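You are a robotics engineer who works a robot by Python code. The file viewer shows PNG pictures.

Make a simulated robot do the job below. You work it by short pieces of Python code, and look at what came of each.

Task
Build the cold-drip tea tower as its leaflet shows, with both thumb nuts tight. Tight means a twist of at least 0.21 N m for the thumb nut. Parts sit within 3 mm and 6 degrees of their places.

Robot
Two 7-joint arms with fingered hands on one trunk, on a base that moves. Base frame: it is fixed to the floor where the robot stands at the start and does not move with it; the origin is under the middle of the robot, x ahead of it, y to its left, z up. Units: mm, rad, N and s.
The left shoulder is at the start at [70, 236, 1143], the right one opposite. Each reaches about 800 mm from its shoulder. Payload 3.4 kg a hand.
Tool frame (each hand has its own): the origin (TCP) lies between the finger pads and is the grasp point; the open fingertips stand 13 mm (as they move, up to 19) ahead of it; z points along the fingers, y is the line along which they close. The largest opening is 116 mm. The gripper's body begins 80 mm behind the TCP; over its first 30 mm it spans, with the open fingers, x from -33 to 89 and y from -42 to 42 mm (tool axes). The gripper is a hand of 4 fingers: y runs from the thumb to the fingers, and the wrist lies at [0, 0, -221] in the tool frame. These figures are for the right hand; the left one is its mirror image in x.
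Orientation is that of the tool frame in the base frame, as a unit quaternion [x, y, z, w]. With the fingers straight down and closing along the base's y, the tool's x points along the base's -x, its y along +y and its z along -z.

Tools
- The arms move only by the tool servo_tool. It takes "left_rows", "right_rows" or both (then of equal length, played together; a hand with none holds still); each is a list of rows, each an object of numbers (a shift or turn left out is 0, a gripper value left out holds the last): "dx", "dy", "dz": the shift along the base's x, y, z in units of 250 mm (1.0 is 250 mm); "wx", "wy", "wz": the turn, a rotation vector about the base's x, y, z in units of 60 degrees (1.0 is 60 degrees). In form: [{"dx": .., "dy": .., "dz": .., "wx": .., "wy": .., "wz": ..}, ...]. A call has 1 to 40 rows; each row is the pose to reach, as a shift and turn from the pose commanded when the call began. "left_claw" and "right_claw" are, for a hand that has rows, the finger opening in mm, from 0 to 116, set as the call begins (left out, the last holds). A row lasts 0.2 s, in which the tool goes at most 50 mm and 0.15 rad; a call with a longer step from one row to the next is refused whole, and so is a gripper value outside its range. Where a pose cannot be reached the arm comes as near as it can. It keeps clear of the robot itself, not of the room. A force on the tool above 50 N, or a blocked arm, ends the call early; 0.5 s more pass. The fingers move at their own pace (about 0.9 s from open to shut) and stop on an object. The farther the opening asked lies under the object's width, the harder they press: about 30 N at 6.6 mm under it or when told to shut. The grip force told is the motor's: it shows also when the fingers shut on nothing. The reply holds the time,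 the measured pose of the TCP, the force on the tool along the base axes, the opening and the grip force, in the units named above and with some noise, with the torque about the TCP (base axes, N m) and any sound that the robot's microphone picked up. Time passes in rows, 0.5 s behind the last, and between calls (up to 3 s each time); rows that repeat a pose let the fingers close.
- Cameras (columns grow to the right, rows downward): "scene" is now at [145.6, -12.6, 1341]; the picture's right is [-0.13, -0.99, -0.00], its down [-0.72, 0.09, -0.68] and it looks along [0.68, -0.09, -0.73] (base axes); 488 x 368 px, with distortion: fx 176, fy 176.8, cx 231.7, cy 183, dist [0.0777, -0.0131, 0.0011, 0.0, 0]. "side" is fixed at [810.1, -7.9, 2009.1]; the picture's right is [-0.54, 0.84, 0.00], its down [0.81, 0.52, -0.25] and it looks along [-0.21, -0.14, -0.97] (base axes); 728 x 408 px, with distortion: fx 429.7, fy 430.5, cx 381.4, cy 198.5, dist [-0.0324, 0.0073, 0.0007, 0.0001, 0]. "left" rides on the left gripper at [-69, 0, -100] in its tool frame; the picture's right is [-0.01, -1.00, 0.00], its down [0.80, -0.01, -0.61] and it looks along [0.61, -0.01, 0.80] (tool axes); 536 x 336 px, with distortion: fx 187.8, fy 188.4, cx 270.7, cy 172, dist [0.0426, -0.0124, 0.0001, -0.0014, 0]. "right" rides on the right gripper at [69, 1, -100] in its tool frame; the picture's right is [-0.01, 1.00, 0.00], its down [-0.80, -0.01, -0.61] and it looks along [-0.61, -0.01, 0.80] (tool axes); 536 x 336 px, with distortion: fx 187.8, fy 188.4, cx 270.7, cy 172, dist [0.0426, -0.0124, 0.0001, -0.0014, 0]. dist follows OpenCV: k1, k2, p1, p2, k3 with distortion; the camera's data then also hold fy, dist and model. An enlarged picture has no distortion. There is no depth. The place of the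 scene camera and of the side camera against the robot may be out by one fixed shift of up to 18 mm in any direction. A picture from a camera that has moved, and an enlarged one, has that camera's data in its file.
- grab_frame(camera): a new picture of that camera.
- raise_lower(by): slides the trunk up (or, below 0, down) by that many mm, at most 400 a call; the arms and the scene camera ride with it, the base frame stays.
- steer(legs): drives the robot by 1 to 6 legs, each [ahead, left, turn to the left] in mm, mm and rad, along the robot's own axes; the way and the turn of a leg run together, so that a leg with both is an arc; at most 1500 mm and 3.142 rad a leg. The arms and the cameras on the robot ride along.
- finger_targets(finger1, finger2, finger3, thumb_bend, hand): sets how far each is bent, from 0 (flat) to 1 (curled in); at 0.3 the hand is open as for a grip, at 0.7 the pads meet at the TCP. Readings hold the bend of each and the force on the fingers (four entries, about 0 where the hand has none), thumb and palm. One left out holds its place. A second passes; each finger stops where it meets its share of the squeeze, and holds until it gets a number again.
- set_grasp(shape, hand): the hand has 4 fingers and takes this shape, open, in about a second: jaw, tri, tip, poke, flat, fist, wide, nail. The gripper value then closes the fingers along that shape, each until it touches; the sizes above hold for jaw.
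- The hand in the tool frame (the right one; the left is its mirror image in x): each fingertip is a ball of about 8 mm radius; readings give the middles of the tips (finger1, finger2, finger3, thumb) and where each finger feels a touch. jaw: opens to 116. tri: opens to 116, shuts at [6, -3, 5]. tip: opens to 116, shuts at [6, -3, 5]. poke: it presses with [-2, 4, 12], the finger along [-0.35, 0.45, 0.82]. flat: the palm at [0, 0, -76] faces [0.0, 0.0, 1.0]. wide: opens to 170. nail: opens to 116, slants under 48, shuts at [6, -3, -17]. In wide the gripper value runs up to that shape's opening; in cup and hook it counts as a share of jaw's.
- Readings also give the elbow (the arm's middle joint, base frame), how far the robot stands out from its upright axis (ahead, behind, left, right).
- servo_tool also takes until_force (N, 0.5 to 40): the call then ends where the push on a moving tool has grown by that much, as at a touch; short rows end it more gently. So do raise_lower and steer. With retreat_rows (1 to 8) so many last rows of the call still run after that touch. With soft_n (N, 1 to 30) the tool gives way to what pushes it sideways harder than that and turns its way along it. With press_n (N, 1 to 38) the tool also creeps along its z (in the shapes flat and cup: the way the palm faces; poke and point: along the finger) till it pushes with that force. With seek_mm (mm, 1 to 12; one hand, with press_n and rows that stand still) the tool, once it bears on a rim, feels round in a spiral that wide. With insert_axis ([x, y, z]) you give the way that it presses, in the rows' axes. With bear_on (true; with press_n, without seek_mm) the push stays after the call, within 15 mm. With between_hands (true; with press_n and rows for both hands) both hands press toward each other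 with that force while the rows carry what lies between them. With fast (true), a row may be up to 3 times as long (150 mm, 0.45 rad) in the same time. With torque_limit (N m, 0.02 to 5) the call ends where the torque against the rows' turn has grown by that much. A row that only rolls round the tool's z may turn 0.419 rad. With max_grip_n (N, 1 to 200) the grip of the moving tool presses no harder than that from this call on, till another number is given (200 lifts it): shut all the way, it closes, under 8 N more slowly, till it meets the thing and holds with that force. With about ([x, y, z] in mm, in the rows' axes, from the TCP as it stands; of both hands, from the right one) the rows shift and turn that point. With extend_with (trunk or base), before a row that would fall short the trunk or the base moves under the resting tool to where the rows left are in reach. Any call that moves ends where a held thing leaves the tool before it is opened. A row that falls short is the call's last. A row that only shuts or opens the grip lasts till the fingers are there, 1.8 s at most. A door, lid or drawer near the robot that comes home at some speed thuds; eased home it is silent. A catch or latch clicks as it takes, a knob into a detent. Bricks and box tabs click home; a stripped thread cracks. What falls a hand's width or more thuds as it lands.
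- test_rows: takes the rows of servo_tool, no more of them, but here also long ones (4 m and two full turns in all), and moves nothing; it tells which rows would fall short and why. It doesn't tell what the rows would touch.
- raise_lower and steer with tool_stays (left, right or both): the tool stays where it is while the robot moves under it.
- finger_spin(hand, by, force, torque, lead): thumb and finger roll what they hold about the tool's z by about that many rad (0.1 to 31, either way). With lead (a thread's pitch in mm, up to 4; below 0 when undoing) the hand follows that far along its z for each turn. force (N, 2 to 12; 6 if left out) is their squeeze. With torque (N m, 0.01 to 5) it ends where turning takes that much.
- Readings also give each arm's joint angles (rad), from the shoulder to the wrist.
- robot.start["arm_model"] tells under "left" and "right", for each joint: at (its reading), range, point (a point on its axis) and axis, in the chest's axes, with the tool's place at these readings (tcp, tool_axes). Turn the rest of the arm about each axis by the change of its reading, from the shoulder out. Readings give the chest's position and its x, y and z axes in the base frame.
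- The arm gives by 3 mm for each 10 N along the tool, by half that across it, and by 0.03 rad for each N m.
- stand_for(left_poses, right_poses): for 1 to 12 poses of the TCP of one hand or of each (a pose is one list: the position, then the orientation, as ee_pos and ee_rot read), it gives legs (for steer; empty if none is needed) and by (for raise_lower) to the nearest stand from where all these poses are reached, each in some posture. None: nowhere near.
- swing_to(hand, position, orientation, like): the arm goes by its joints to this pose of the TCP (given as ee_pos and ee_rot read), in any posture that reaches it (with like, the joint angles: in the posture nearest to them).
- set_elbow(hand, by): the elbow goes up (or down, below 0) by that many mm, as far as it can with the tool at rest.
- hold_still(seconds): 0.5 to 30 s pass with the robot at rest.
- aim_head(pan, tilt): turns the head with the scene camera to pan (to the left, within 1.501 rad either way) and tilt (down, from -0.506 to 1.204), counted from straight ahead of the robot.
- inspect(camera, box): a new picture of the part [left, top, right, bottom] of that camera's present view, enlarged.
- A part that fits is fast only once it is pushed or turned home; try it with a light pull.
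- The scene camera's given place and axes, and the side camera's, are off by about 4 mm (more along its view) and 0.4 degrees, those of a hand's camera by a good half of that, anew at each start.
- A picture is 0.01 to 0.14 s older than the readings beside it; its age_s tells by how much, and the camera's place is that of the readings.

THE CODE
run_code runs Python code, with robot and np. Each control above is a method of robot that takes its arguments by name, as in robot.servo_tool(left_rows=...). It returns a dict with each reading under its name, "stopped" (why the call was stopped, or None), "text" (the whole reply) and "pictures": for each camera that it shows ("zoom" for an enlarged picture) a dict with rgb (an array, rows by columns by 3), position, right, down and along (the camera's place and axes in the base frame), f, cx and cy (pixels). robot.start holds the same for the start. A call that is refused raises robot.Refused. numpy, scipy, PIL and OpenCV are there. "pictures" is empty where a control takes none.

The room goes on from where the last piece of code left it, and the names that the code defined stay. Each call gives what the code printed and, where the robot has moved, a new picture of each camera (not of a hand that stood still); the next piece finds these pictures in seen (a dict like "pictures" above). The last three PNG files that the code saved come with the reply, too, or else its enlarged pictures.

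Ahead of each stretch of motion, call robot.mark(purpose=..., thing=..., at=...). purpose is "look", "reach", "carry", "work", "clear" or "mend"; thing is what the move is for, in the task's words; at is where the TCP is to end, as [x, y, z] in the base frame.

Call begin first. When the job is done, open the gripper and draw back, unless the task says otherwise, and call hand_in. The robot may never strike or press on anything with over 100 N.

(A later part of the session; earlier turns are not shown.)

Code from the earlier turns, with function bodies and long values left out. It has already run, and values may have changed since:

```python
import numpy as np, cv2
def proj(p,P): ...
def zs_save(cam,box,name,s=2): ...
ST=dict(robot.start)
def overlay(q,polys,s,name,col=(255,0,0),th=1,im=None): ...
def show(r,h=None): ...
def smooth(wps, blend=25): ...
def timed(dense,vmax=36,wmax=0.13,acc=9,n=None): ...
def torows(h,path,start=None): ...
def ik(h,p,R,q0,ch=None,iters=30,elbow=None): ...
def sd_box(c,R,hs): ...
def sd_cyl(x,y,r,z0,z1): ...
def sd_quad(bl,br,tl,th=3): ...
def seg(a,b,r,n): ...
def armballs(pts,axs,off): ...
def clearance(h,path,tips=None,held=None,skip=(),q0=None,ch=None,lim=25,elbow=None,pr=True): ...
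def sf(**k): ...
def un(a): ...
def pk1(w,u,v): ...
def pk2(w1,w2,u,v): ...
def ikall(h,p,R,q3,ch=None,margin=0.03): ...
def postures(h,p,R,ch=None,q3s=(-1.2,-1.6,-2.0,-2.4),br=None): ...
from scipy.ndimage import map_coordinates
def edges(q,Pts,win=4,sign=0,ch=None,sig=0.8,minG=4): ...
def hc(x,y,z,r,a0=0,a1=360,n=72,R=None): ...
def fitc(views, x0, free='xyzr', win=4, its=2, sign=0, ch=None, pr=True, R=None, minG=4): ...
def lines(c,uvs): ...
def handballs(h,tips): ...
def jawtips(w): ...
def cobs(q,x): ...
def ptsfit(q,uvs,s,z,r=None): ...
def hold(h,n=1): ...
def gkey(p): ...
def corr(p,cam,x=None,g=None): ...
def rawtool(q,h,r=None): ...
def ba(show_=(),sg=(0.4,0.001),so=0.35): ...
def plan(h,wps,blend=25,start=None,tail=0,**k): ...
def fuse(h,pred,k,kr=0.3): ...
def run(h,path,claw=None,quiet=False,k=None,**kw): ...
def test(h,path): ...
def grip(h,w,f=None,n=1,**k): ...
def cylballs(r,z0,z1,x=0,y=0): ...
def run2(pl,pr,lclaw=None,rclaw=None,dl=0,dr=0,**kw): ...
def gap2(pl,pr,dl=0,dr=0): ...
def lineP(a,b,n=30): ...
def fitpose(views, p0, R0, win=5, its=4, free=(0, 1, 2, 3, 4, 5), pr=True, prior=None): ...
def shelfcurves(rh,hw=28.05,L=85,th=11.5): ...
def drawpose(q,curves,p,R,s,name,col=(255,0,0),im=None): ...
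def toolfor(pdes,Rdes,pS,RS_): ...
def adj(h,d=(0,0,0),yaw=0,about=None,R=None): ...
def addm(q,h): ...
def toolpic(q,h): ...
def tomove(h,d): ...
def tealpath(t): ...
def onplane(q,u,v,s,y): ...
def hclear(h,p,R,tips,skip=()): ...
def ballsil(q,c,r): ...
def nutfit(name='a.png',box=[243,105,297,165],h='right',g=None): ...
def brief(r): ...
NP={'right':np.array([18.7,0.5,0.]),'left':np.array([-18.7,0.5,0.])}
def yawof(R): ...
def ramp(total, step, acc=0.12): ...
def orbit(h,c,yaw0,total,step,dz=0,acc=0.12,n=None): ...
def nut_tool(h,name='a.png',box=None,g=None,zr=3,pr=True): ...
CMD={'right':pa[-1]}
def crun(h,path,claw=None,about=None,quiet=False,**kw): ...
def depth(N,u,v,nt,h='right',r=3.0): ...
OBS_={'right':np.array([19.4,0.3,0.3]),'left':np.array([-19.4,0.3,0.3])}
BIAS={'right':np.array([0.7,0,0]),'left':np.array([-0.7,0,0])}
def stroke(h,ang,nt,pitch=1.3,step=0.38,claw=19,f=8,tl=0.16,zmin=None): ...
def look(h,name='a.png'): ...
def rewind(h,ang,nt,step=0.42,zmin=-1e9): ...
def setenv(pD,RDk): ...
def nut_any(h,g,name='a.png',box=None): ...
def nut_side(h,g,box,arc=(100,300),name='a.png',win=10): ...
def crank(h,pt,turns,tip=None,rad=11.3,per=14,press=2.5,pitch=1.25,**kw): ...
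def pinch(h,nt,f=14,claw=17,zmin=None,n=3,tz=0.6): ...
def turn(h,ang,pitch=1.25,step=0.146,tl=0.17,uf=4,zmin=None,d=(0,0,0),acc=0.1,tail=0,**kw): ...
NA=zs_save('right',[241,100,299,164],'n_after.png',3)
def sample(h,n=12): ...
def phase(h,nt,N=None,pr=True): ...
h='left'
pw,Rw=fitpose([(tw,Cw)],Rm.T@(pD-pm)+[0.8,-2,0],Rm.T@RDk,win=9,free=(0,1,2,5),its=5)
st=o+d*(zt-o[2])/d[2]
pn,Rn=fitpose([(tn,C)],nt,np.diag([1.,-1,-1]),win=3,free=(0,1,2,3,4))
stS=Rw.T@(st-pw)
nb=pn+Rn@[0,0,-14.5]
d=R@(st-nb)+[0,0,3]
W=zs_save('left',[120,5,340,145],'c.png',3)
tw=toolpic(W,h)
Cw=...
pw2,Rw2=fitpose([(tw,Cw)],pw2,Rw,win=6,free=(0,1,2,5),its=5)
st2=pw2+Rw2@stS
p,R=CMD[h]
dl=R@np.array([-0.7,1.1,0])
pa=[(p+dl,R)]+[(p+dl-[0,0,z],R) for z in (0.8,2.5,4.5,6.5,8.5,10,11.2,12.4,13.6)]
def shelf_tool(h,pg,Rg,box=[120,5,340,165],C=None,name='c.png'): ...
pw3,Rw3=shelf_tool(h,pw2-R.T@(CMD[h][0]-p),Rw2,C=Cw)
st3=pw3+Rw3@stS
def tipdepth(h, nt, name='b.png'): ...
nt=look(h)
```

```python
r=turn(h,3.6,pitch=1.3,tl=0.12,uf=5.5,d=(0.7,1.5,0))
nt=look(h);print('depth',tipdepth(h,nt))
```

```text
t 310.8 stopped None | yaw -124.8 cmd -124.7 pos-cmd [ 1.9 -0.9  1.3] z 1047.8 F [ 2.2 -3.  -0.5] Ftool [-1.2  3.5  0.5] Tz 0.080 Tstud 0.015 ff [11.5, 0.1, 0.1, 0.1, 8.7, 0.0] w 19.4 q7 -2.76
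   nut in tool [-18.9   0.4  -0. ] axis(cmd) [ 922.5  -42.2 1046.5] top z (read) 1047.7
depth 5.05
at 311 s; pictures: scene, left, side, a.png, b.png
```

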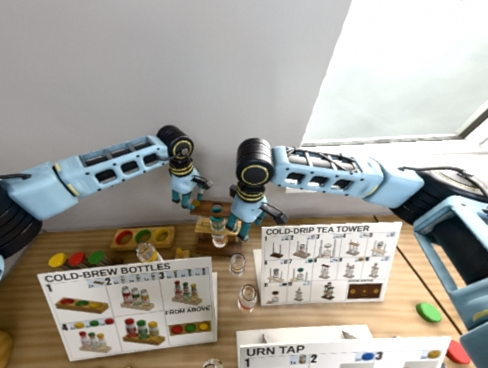

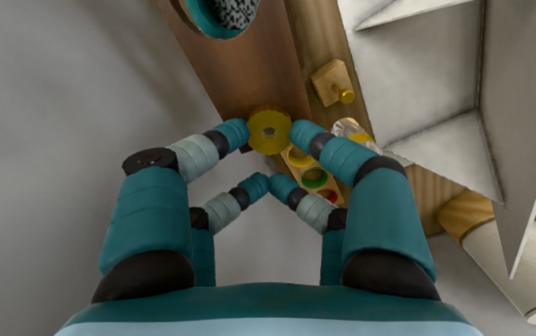

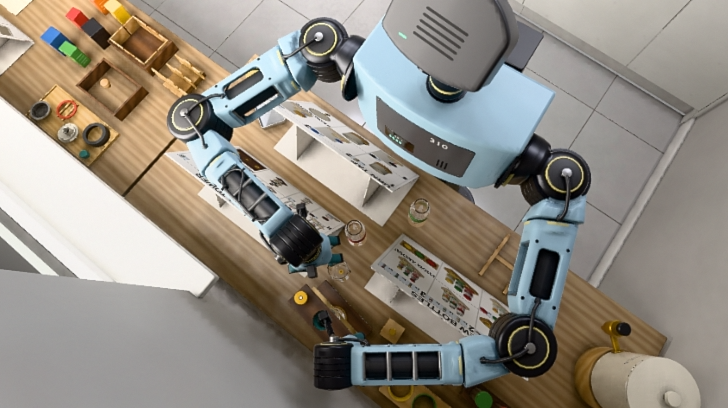

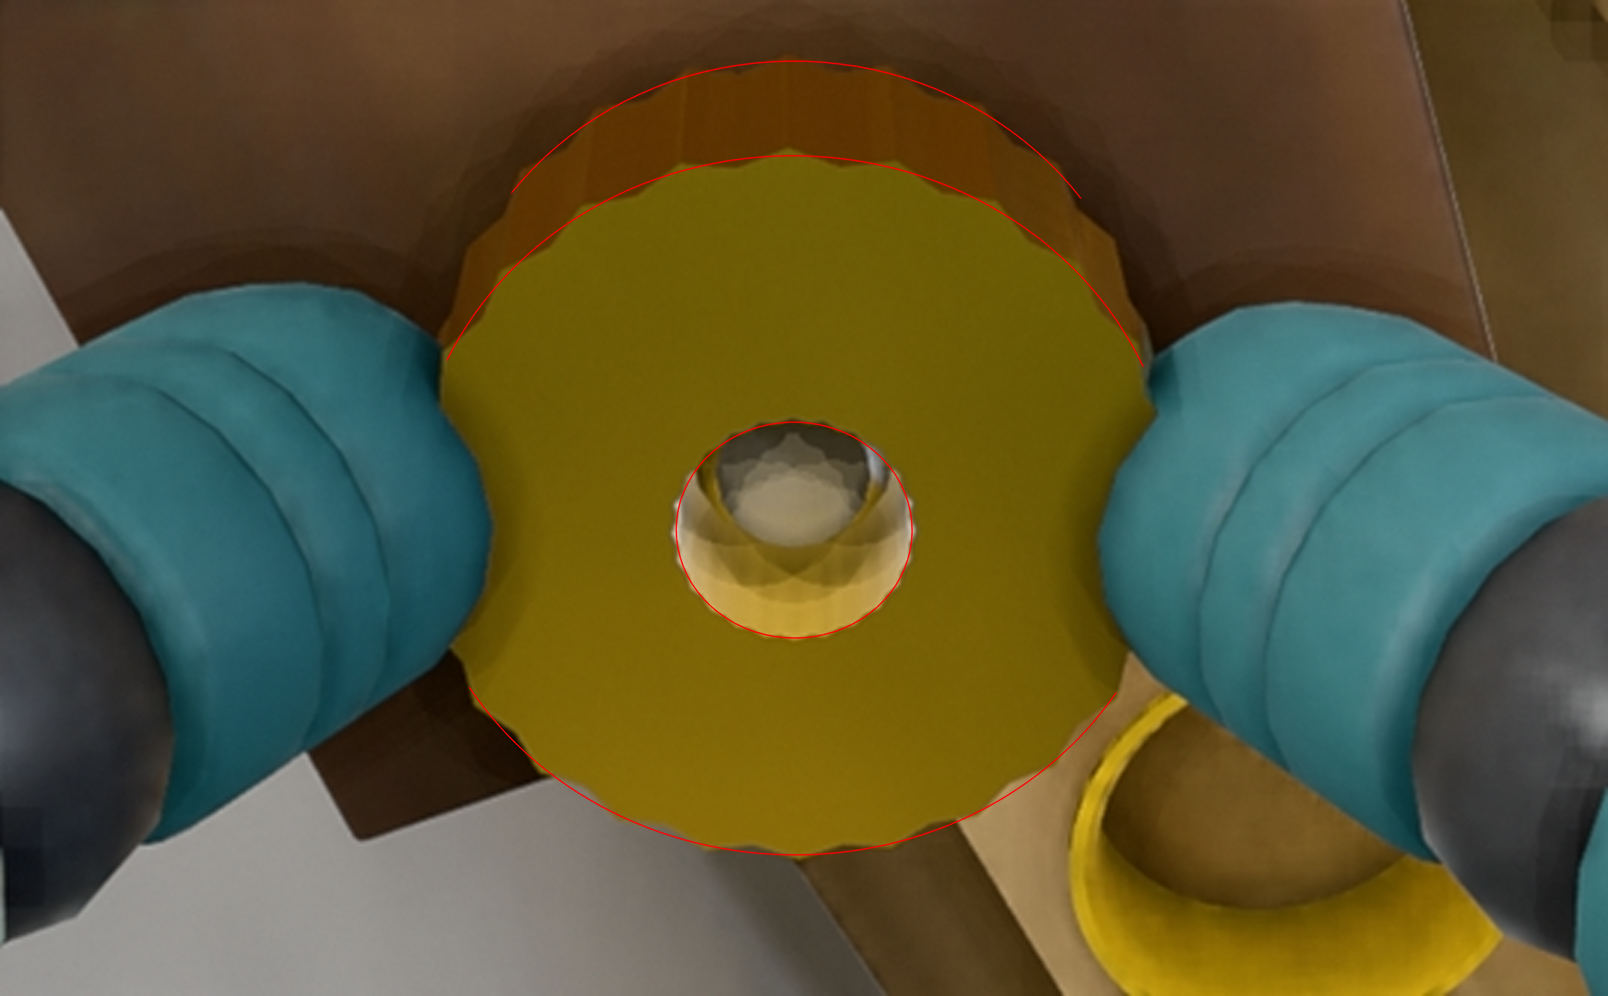

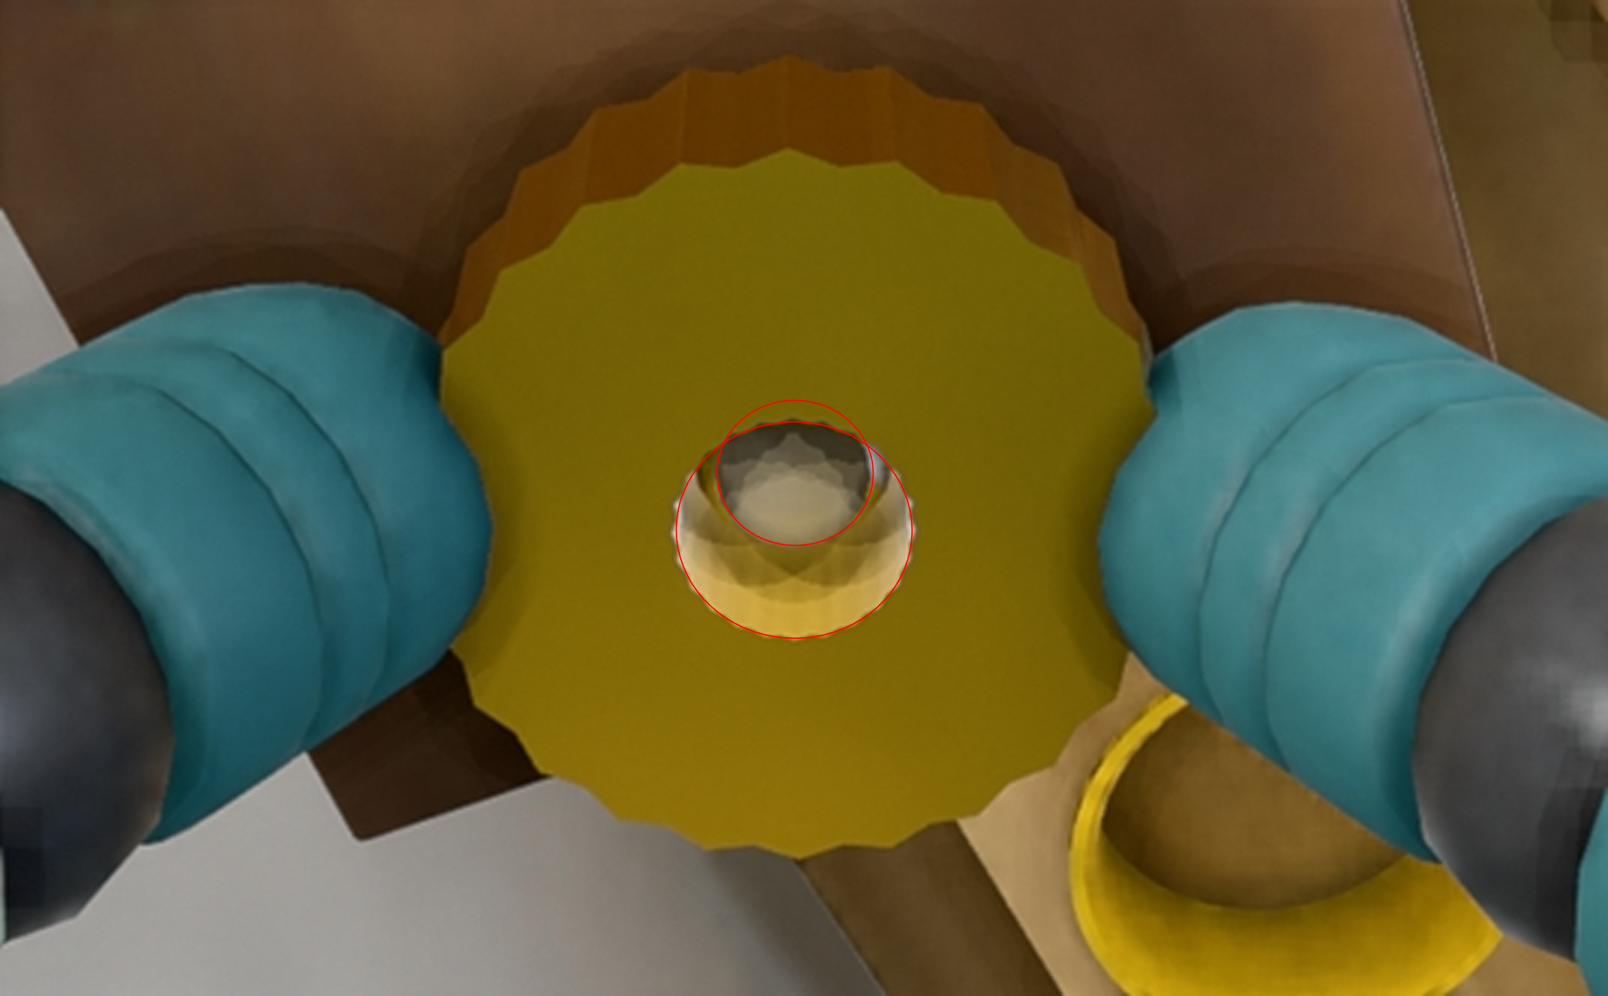

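```python
def tipdepthN(N,h,nt,lo=-1,hi=7.5,name=None):
    tp=toolpic(N,h)
    im=cv2.GaussianBlur(N['rgb'].astype(np.float32),(0,0),0.8);G=np.sqrt((cv2.Sobel(im,cv2.CV_32F,1,0)**2+cv2.Sobel(im,cv2.CV_32F,0,1)**2).sum(2))
    a0=180 if h=='right' else 0;best=(-1,0)
    for dz in np.arange(lo,hi,0.05):
        uv=proj(tp,hc(nt[0],nt[1],nt[2]+dz,3.0,a0-60,a0+60,40));s=map_coordinates(G,[uv[:,1],uv[:,0]],order=1).mean()
        if s>best[0]: best=(s,dz)
    if name: overlay(tp,[hc(nt[0],nt[1],nt[2]+best[1],3.0),hc(*nt,4.37)],3,name)
    return round(float(best[1]),2)
def tipdepth(h,nt,lo=-1,hi=7.5,name='b.png'): return tipdepthN(zs_save(h,[241,103,299,167] if h=='right' else [241,100,299,164],name,3),h,nt,lo,hi,name)
print('right nut, near tight:',tipdepthN(NA,'right',np.array([21.7,0.3,0.5]),-1,2.5))
p,R=CMD[h];cL=p+R@OBS_[h]+[1.15,-0.6,0];OBS_[h]=np.array([-18.2,-0.7,0.3])
def back(h,c,ang,claw=38):
    p,R=CMD[h];pa=[(p,R)]+orbit(h,c,yawof(R),-ang,0.40,n=OBS_[h],acc=0.14)
    return crun(h,pa,claw=claw,fast=True)
def fwd(h,c,ang,f=10,claw=17,pitch=1.27,step=0.19,tl=0.13,uf=5.5):
    OB=OBS_[h];p,R=CMD[h];pa=[(p,R)]*2+orbit(h,c,yawof(R),ang,step,dz=-pitch*ang/6.283,n=OB,acc=0.08)
    return crun(h,pa,claw=claw,max_grip_n=f,about=OB,fast=step>0.149,torque_limit=tl,until_force=uf)
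robot.mark(purpose='work',thing='second thumb nut',at=cL.round(0).tolist())
r=back(h,cL,5.58)
nt=look(h);print('depth',tipdepth(h,nt,4,6))
```

```text
right nut, near tight: 0.65
t 315.6 stopped None | yaw -164.6 cmd -165.0 pos-cmd [ 1.2 -0.6  2.2] z 1048.7 F [ 0.3 -1.  -0.3] Ftool [0.  1.  0.3] Tz 0.020 Tstud 0.001 ff [0.0, 0.1, 0.0, 0.0, 0.0, 0.0] w 37.7 q7 2.80
   nut in tool [-19.2  -1.    0.5] axis(cmd) [ 922.5  -42.4 1046. ] top z (read) 1048.1
depth 5.2
at 316 s; pictures: scene, left, side, a.png, b.png
```

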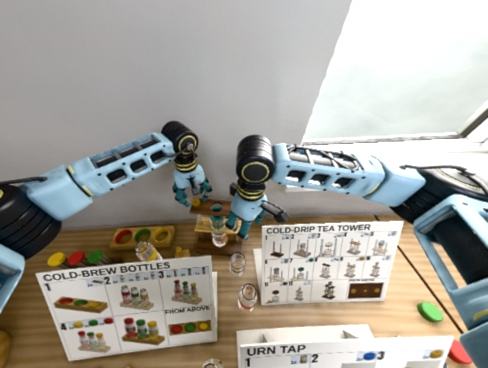

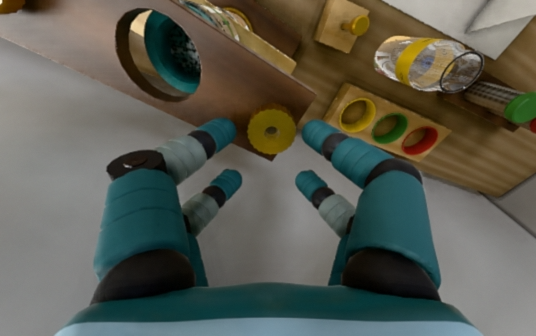

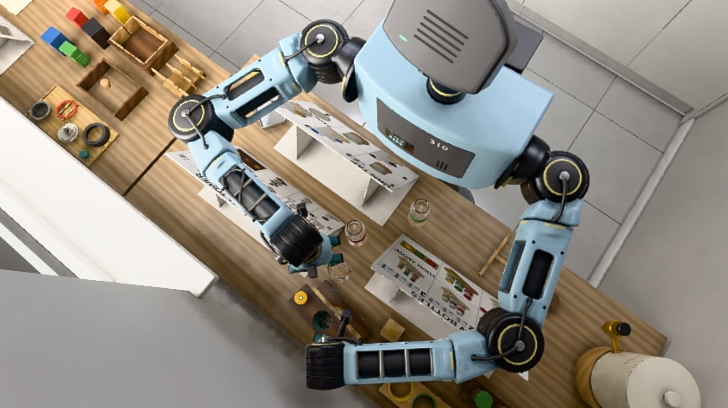

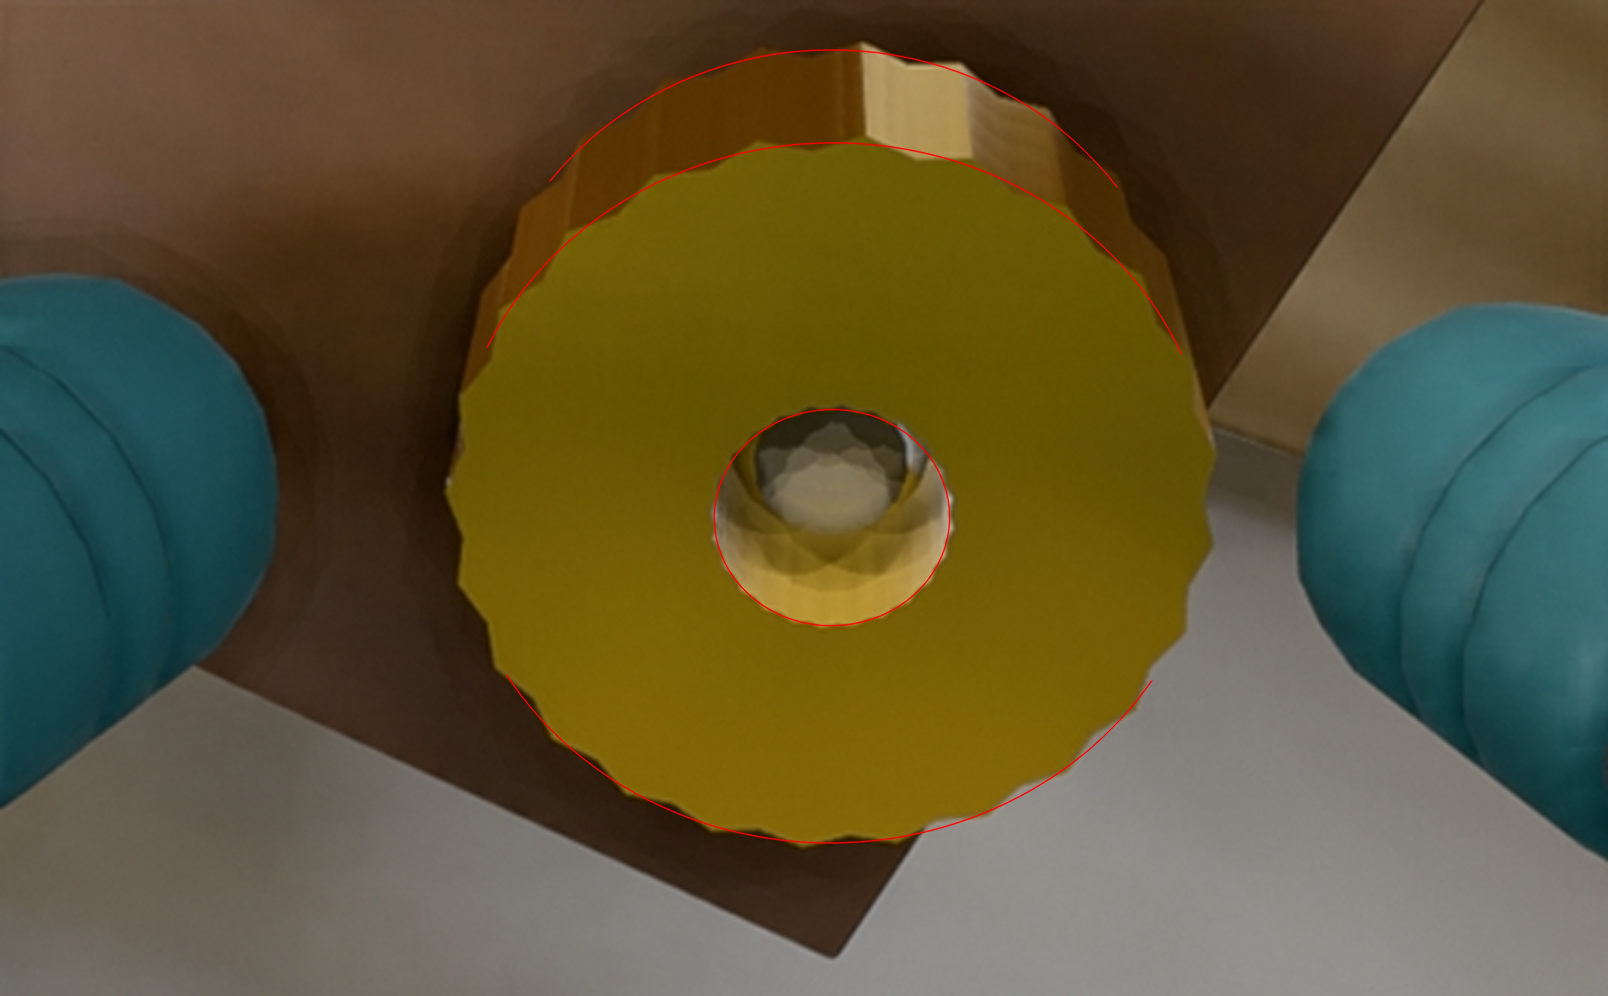

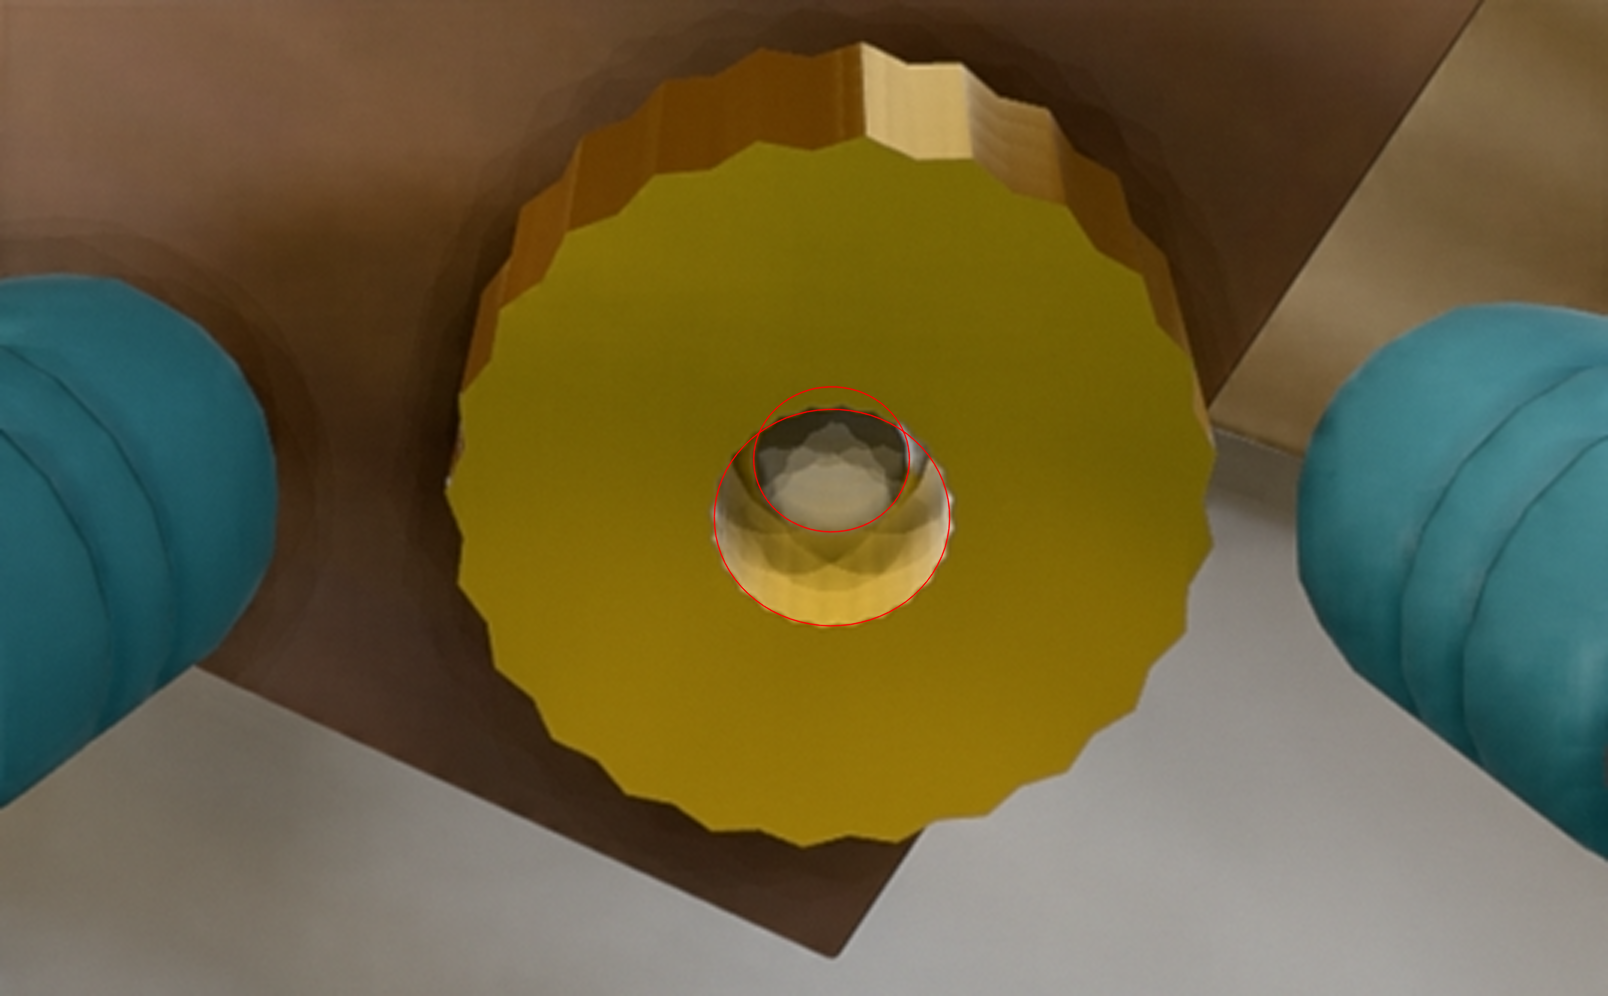

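```python
r=fwd(h,cL,5.6)
cL[2]=CMD[h][0][2]-0.3
nt=look(h);print('depth',tipdepth(h,nt,3,5.5))
```

```text
t 323.5 stopped None | yaw -126.1 cmd -125.8 pos-cmd [1.2 0.4 2.5] z 1047.9 F [-1.7  0.5  0.1] Ftool [-0.6 -1.7 -0.1] Tz -0.030 Tstud 0.001 ff [8.2, 0.0, 0.0, 0.1, 10.3, 0.0] w 21.0 q7 -2.80
   nut in tool [-18.9  -1.    0. ] axis(cmd) [ 923.   -43.  1045.4] top z (read) 1047.9
depth 3.9
at 323 s; pictures: scene, left, side, a.png, b.png
```

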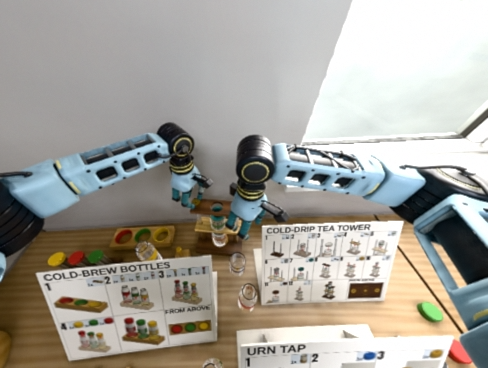

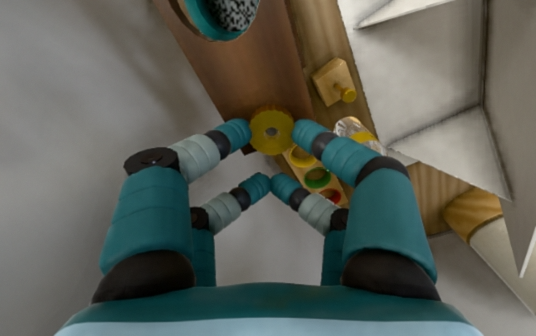

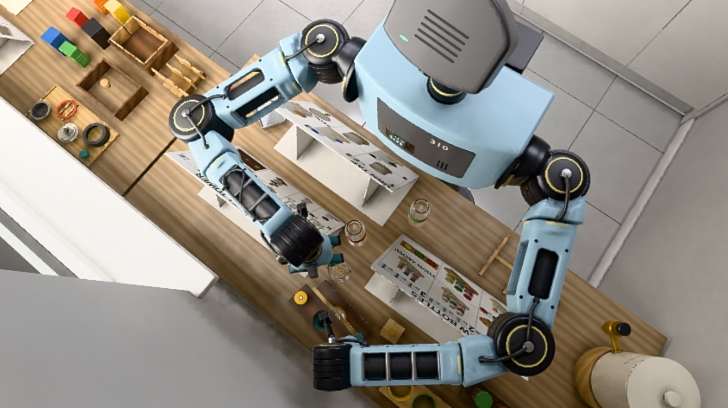

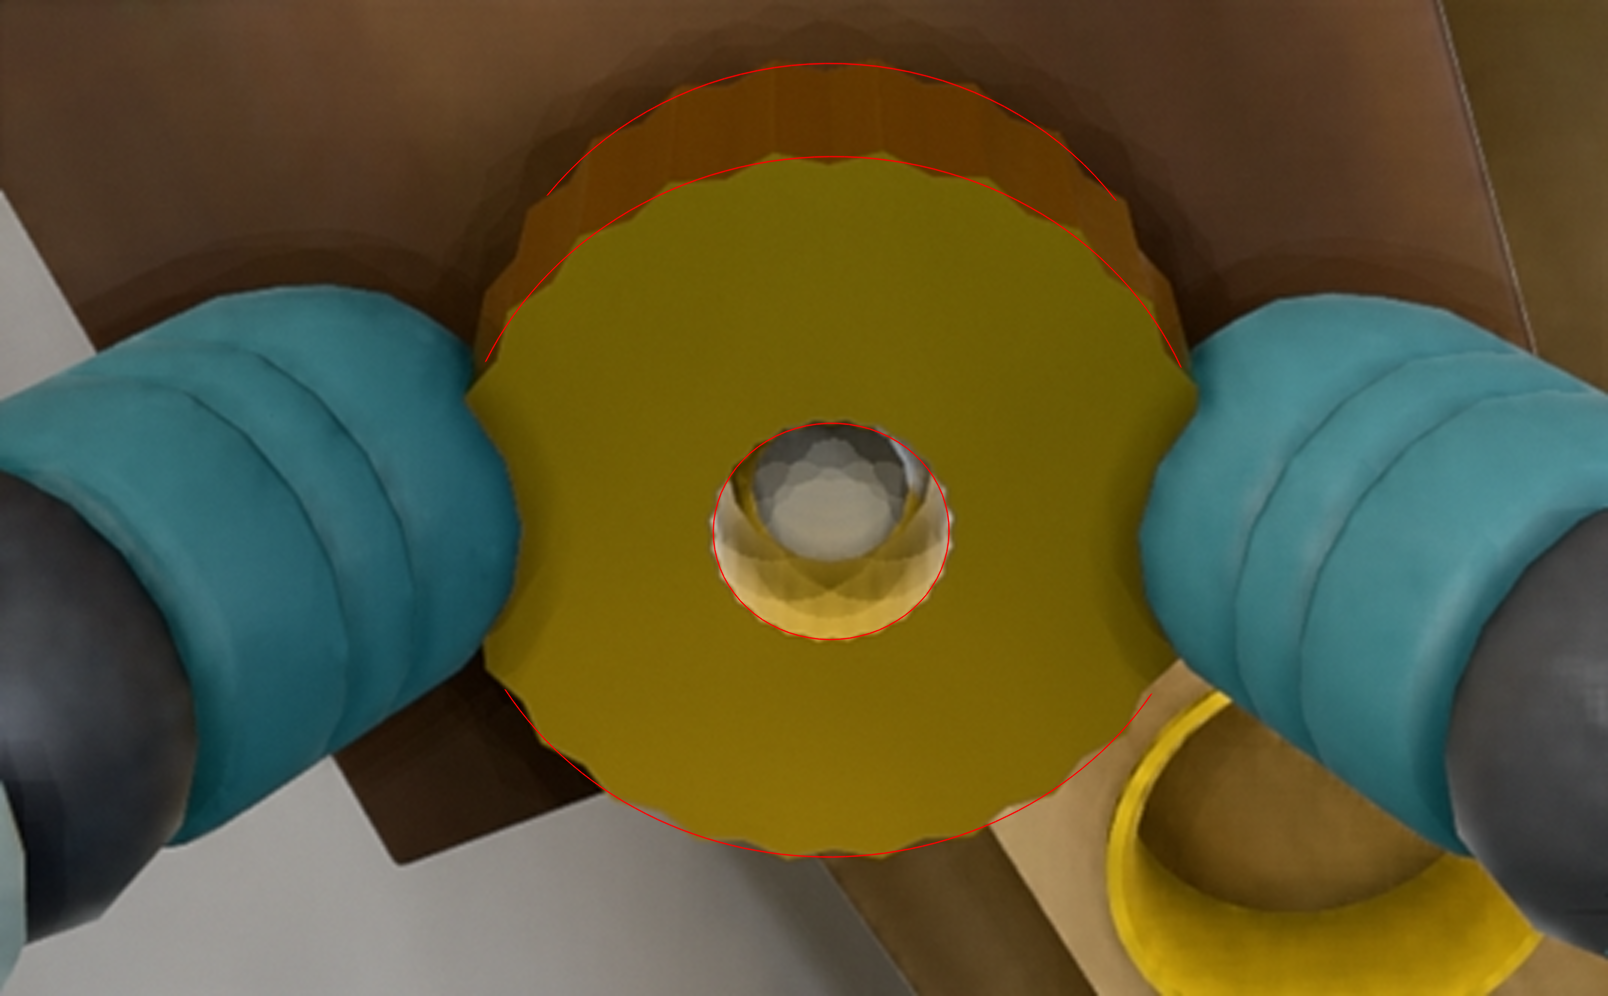

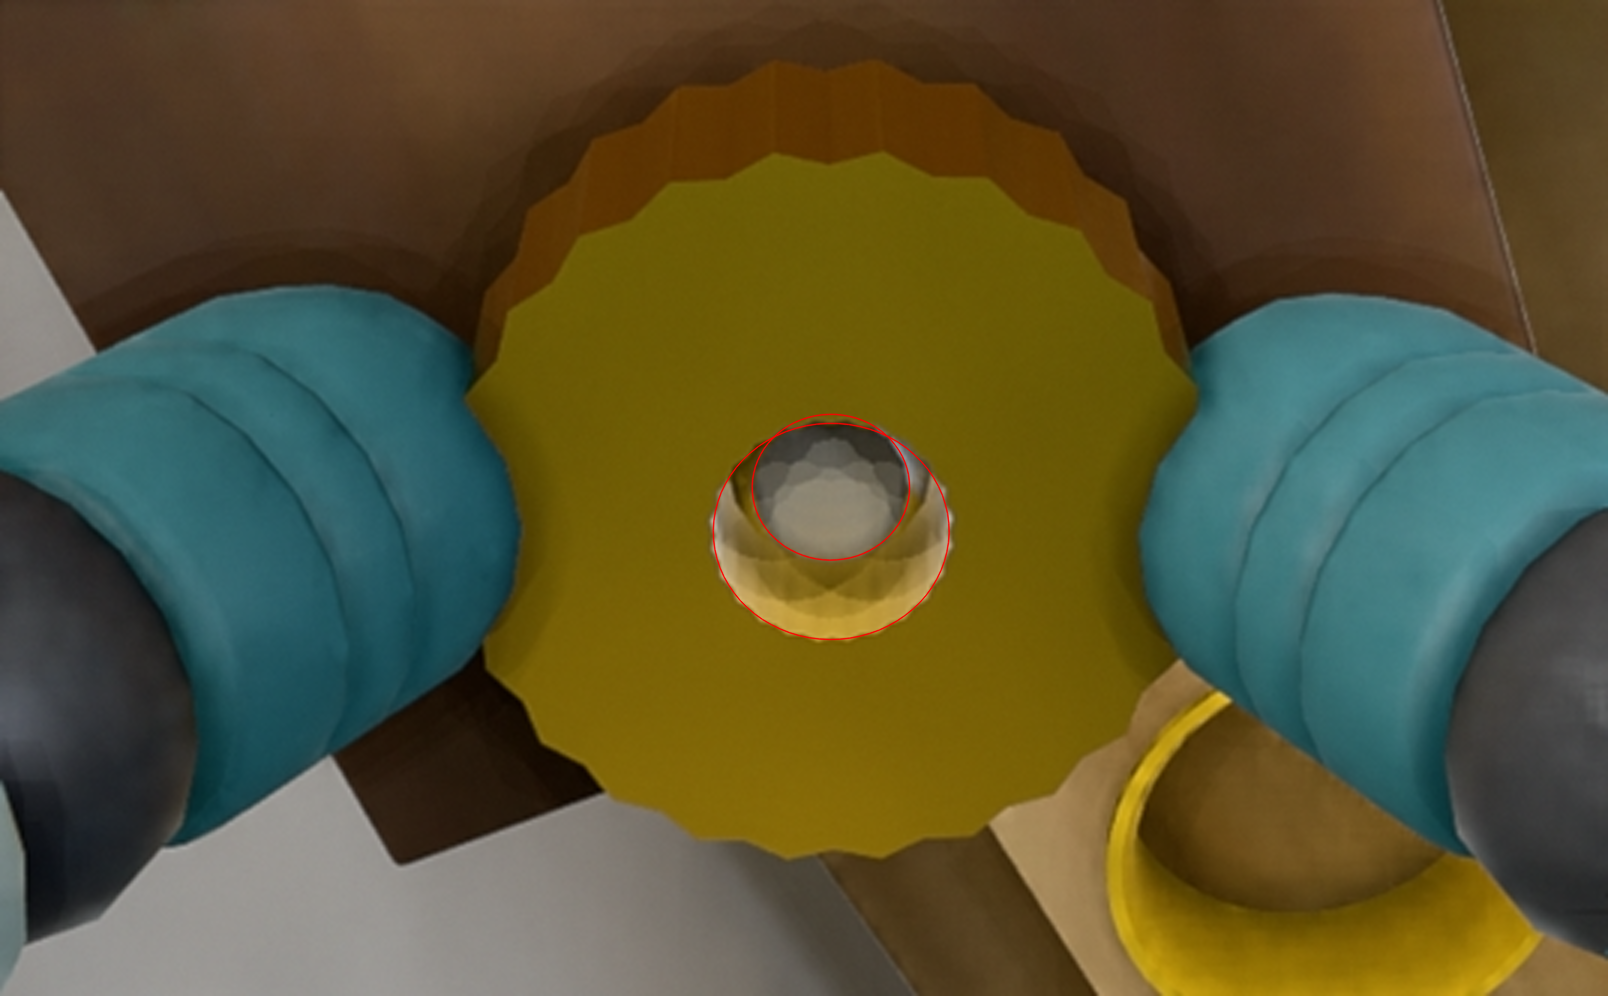

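```python
OBS_[h]=np.array([-18.4,-0.5,0.3]);dep=3.9
for k in range(2):
    q7=ST['left_joint angles'][6]
    r=back(h,cL,2.87-q7)
    nt=look(h)
    if r['stopped'] or abs(nt[0]+18.8)>1.6 or abs(nt[1])>2.5: print('check');break
    r=fwd(h,cL,ST['left_joint angles'][6]+2.87)
    cL[2]=CMD[h][0][2]-0.3
    nt=look(h);dep=tipdepth(h,nt,dep-1.8,dep+0.2);print('depth',dep)
    if r['stopped'] or abs(nt[0]+18.8)>2: break
```

```text
t 328.2 stopped None | yaw -161.1 cmd -161.2 pos-cmd [ 0.3 -0.6  2.2] z 1047.6 F [0.6 0.1 0. ] Ftool [0.6 0.1 0. ] Tz -0.010 Tstud -0.012 ff [0.0, 0.1, 0.0, 0.0, 0.1, 0.1] w 37.8 q7 2.86
   nut in tool [-19.7  -1.6   0.1] axis(cmd) [ 921.9  -41.8 1045.2] top z (read) 1047.4
t 336.3 stopped None | yaw -129.4 cmd -129.3 pos-cmd [0.8 0.5 2.1] z 1046.3 F [0.3 0.3 1. ] Ftool [ 0.4  0.  -1. ] Tz 0.040 Tstud 0.039 ff [9.8, 0.1, 0.0, 0.0, 10.0, 0.1] w 21.9 q7 -2.86
   nut in tool [-19.3  -1.   -0.1] axis(cmd) [ 922.7  -43.  1044.3] top z (read) 1046.4
depth 2.75
t 341.0 stopped None | yaw -160.8 cmd -161.2 pos-cmd [ 1.1 -1.8  1.9] z 1046.1 F [ 0.1 -0.1  1. ] Ftool [ 0.1  0.1 -1. ] Tz 0.010 Tstud 0.008 ff [0.1, 0.0, 0.0, 0.0, 0.1, 0.0] w 38.9 q7 2.87
   nut in tool [-19.7  -1.5  -0.5] axis(cmd) [ 922.   -41.9 1044.7] top z (read) 1046.5
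t 349.1 stopped None | yaw -129.9 cmd -129.8 pos-cmd [1.6 2.1 1.4] z 1044.5 F [-2.5  0.4 -0.6] Ftool [-1.3 -2.2  0.6] Tz -0.030 Tstud 0.011 ff [8.2, 0.0, 0.0, 0.1, 10.8, 0.1] w 20.8 q7 -2.87
   nut in tool [-19.8  -0.5  -0.4] axis(cmd) [ 922.8  -43.7 1043.5] top z (read) 1044.9
depth 1.6
at 349 s; pictures: scene, left, side, a.png, b.png
```

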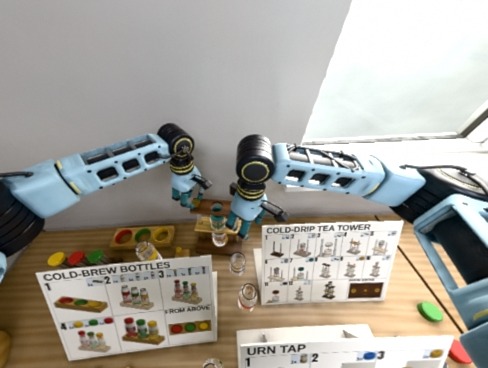

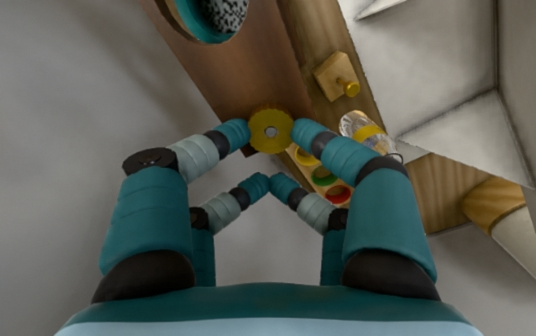

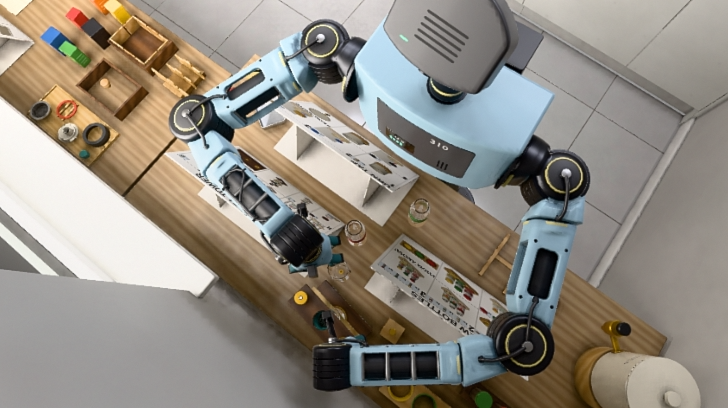

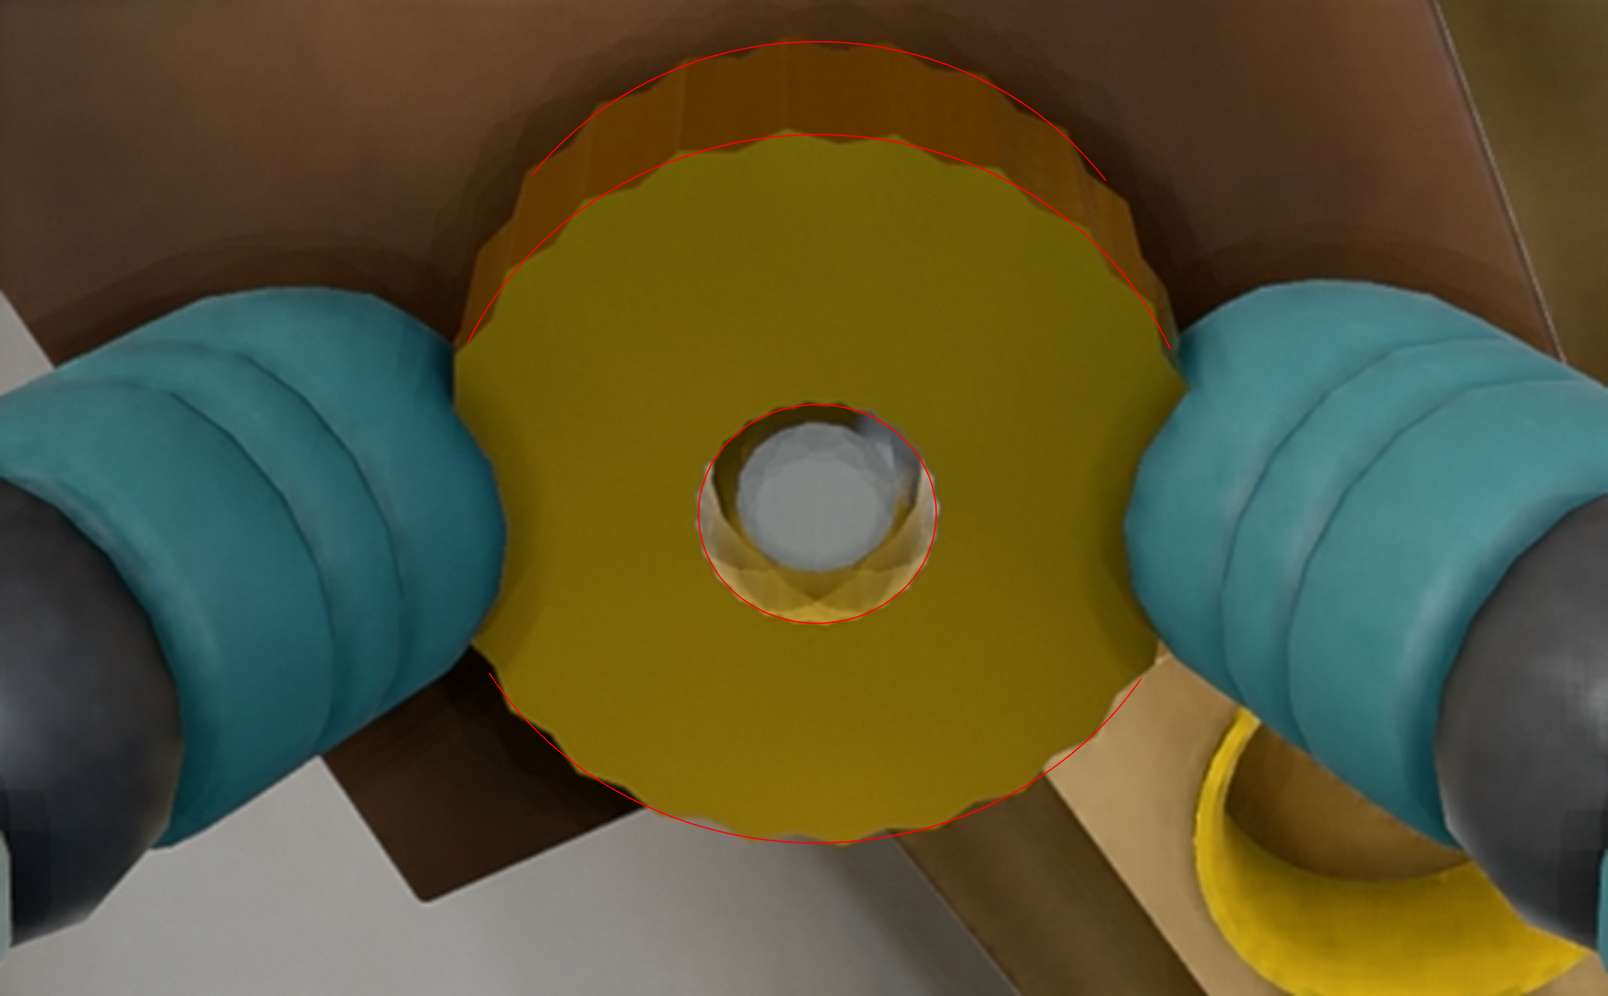

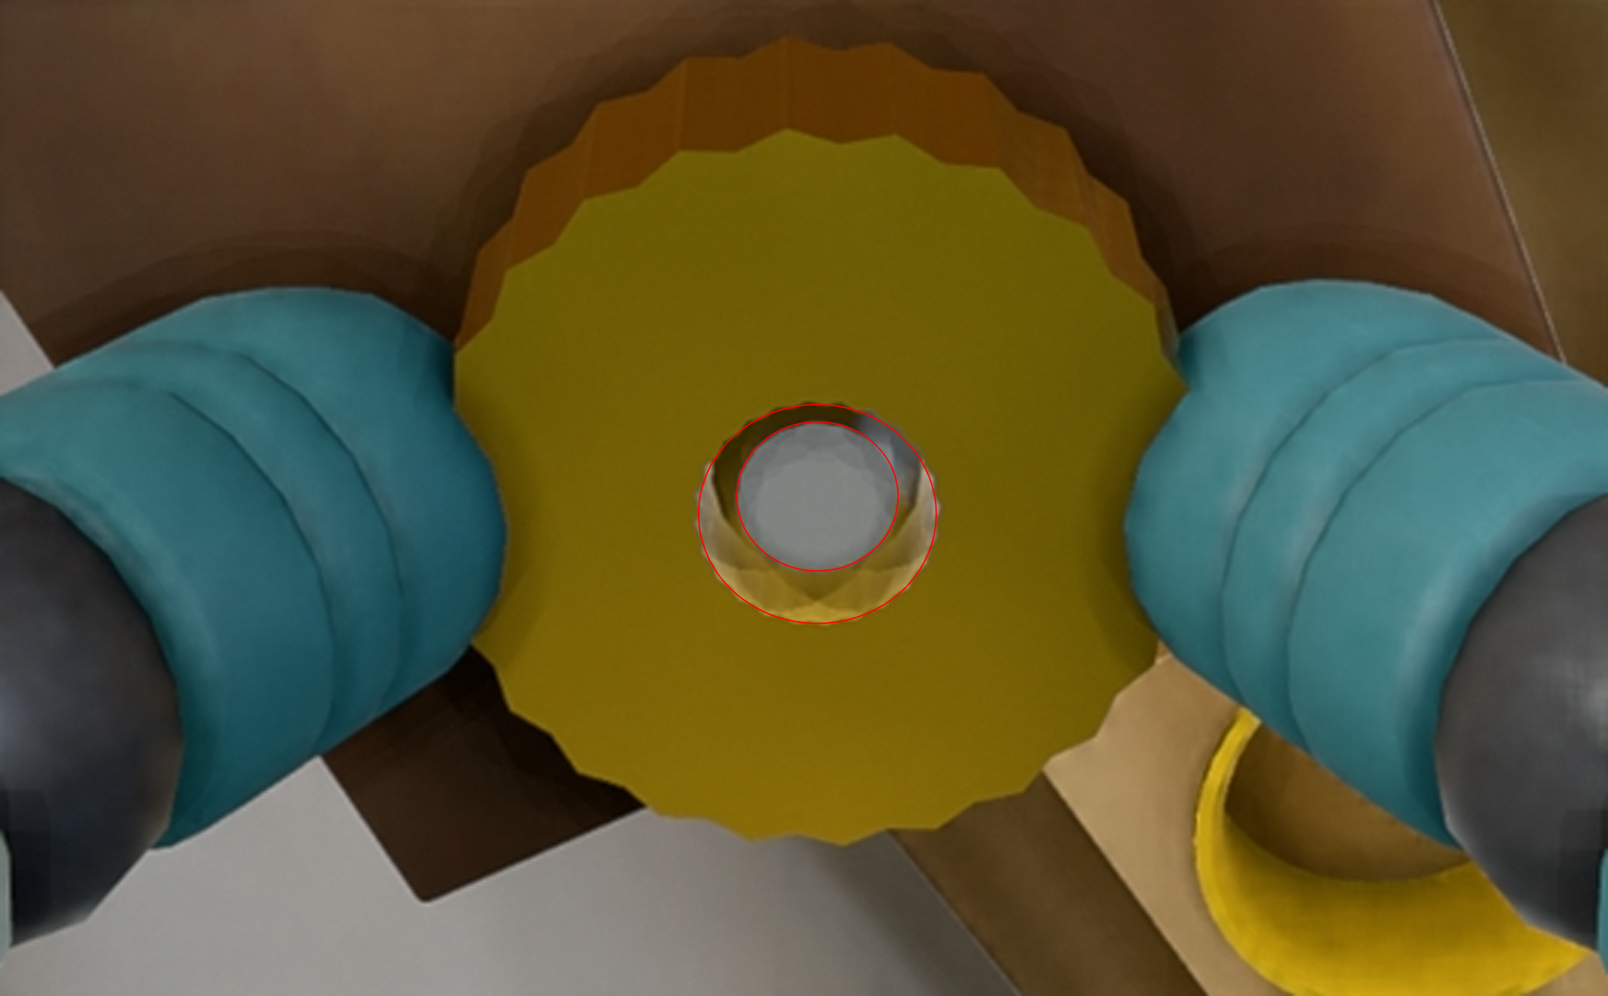

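```python
print(cL)
cL[:2]=[922.9,-41.3];cL[2]+=0.3;OBS_[h]=np.array([-18.3,-0.3,0.3])
r=back(h,cL,2.9-ST['left_joint angles'][6],claw=36)
nt=look(h);print(tipdepth(h,nt,0.5,2.5),r['left_fingertips'])
```

```text
[ 923.9  -42.3 1042.8]
t 353.9 stopped None | yaw -159.1 cmd -159.3 pos-cmd [ 1.2 -0.5  2.2] z 1045.6 F [ 0.  -0.3 -0.3] Ftool [-0.1  0.3  0.3] Tz -0.020 Tstud -0.025 ff [0.1, 0.0, 0.0, 0.1, 0.0, 0.1] w 36.9 q7 2.89
   nut in tool [-19.3   0.1   0.6] axis(cmd) [ 921.7  -42.2 1042.8] top z (read) 1045.0
1.6 [[-19.3, 26.6, 4.3], [19.8, 25.9, 4.1], [19.1, -25.9, 4.3], [-19.9, -27.1, 4.9]]
at 354 s; pictures: scene, left, side, a.png, b.png
```

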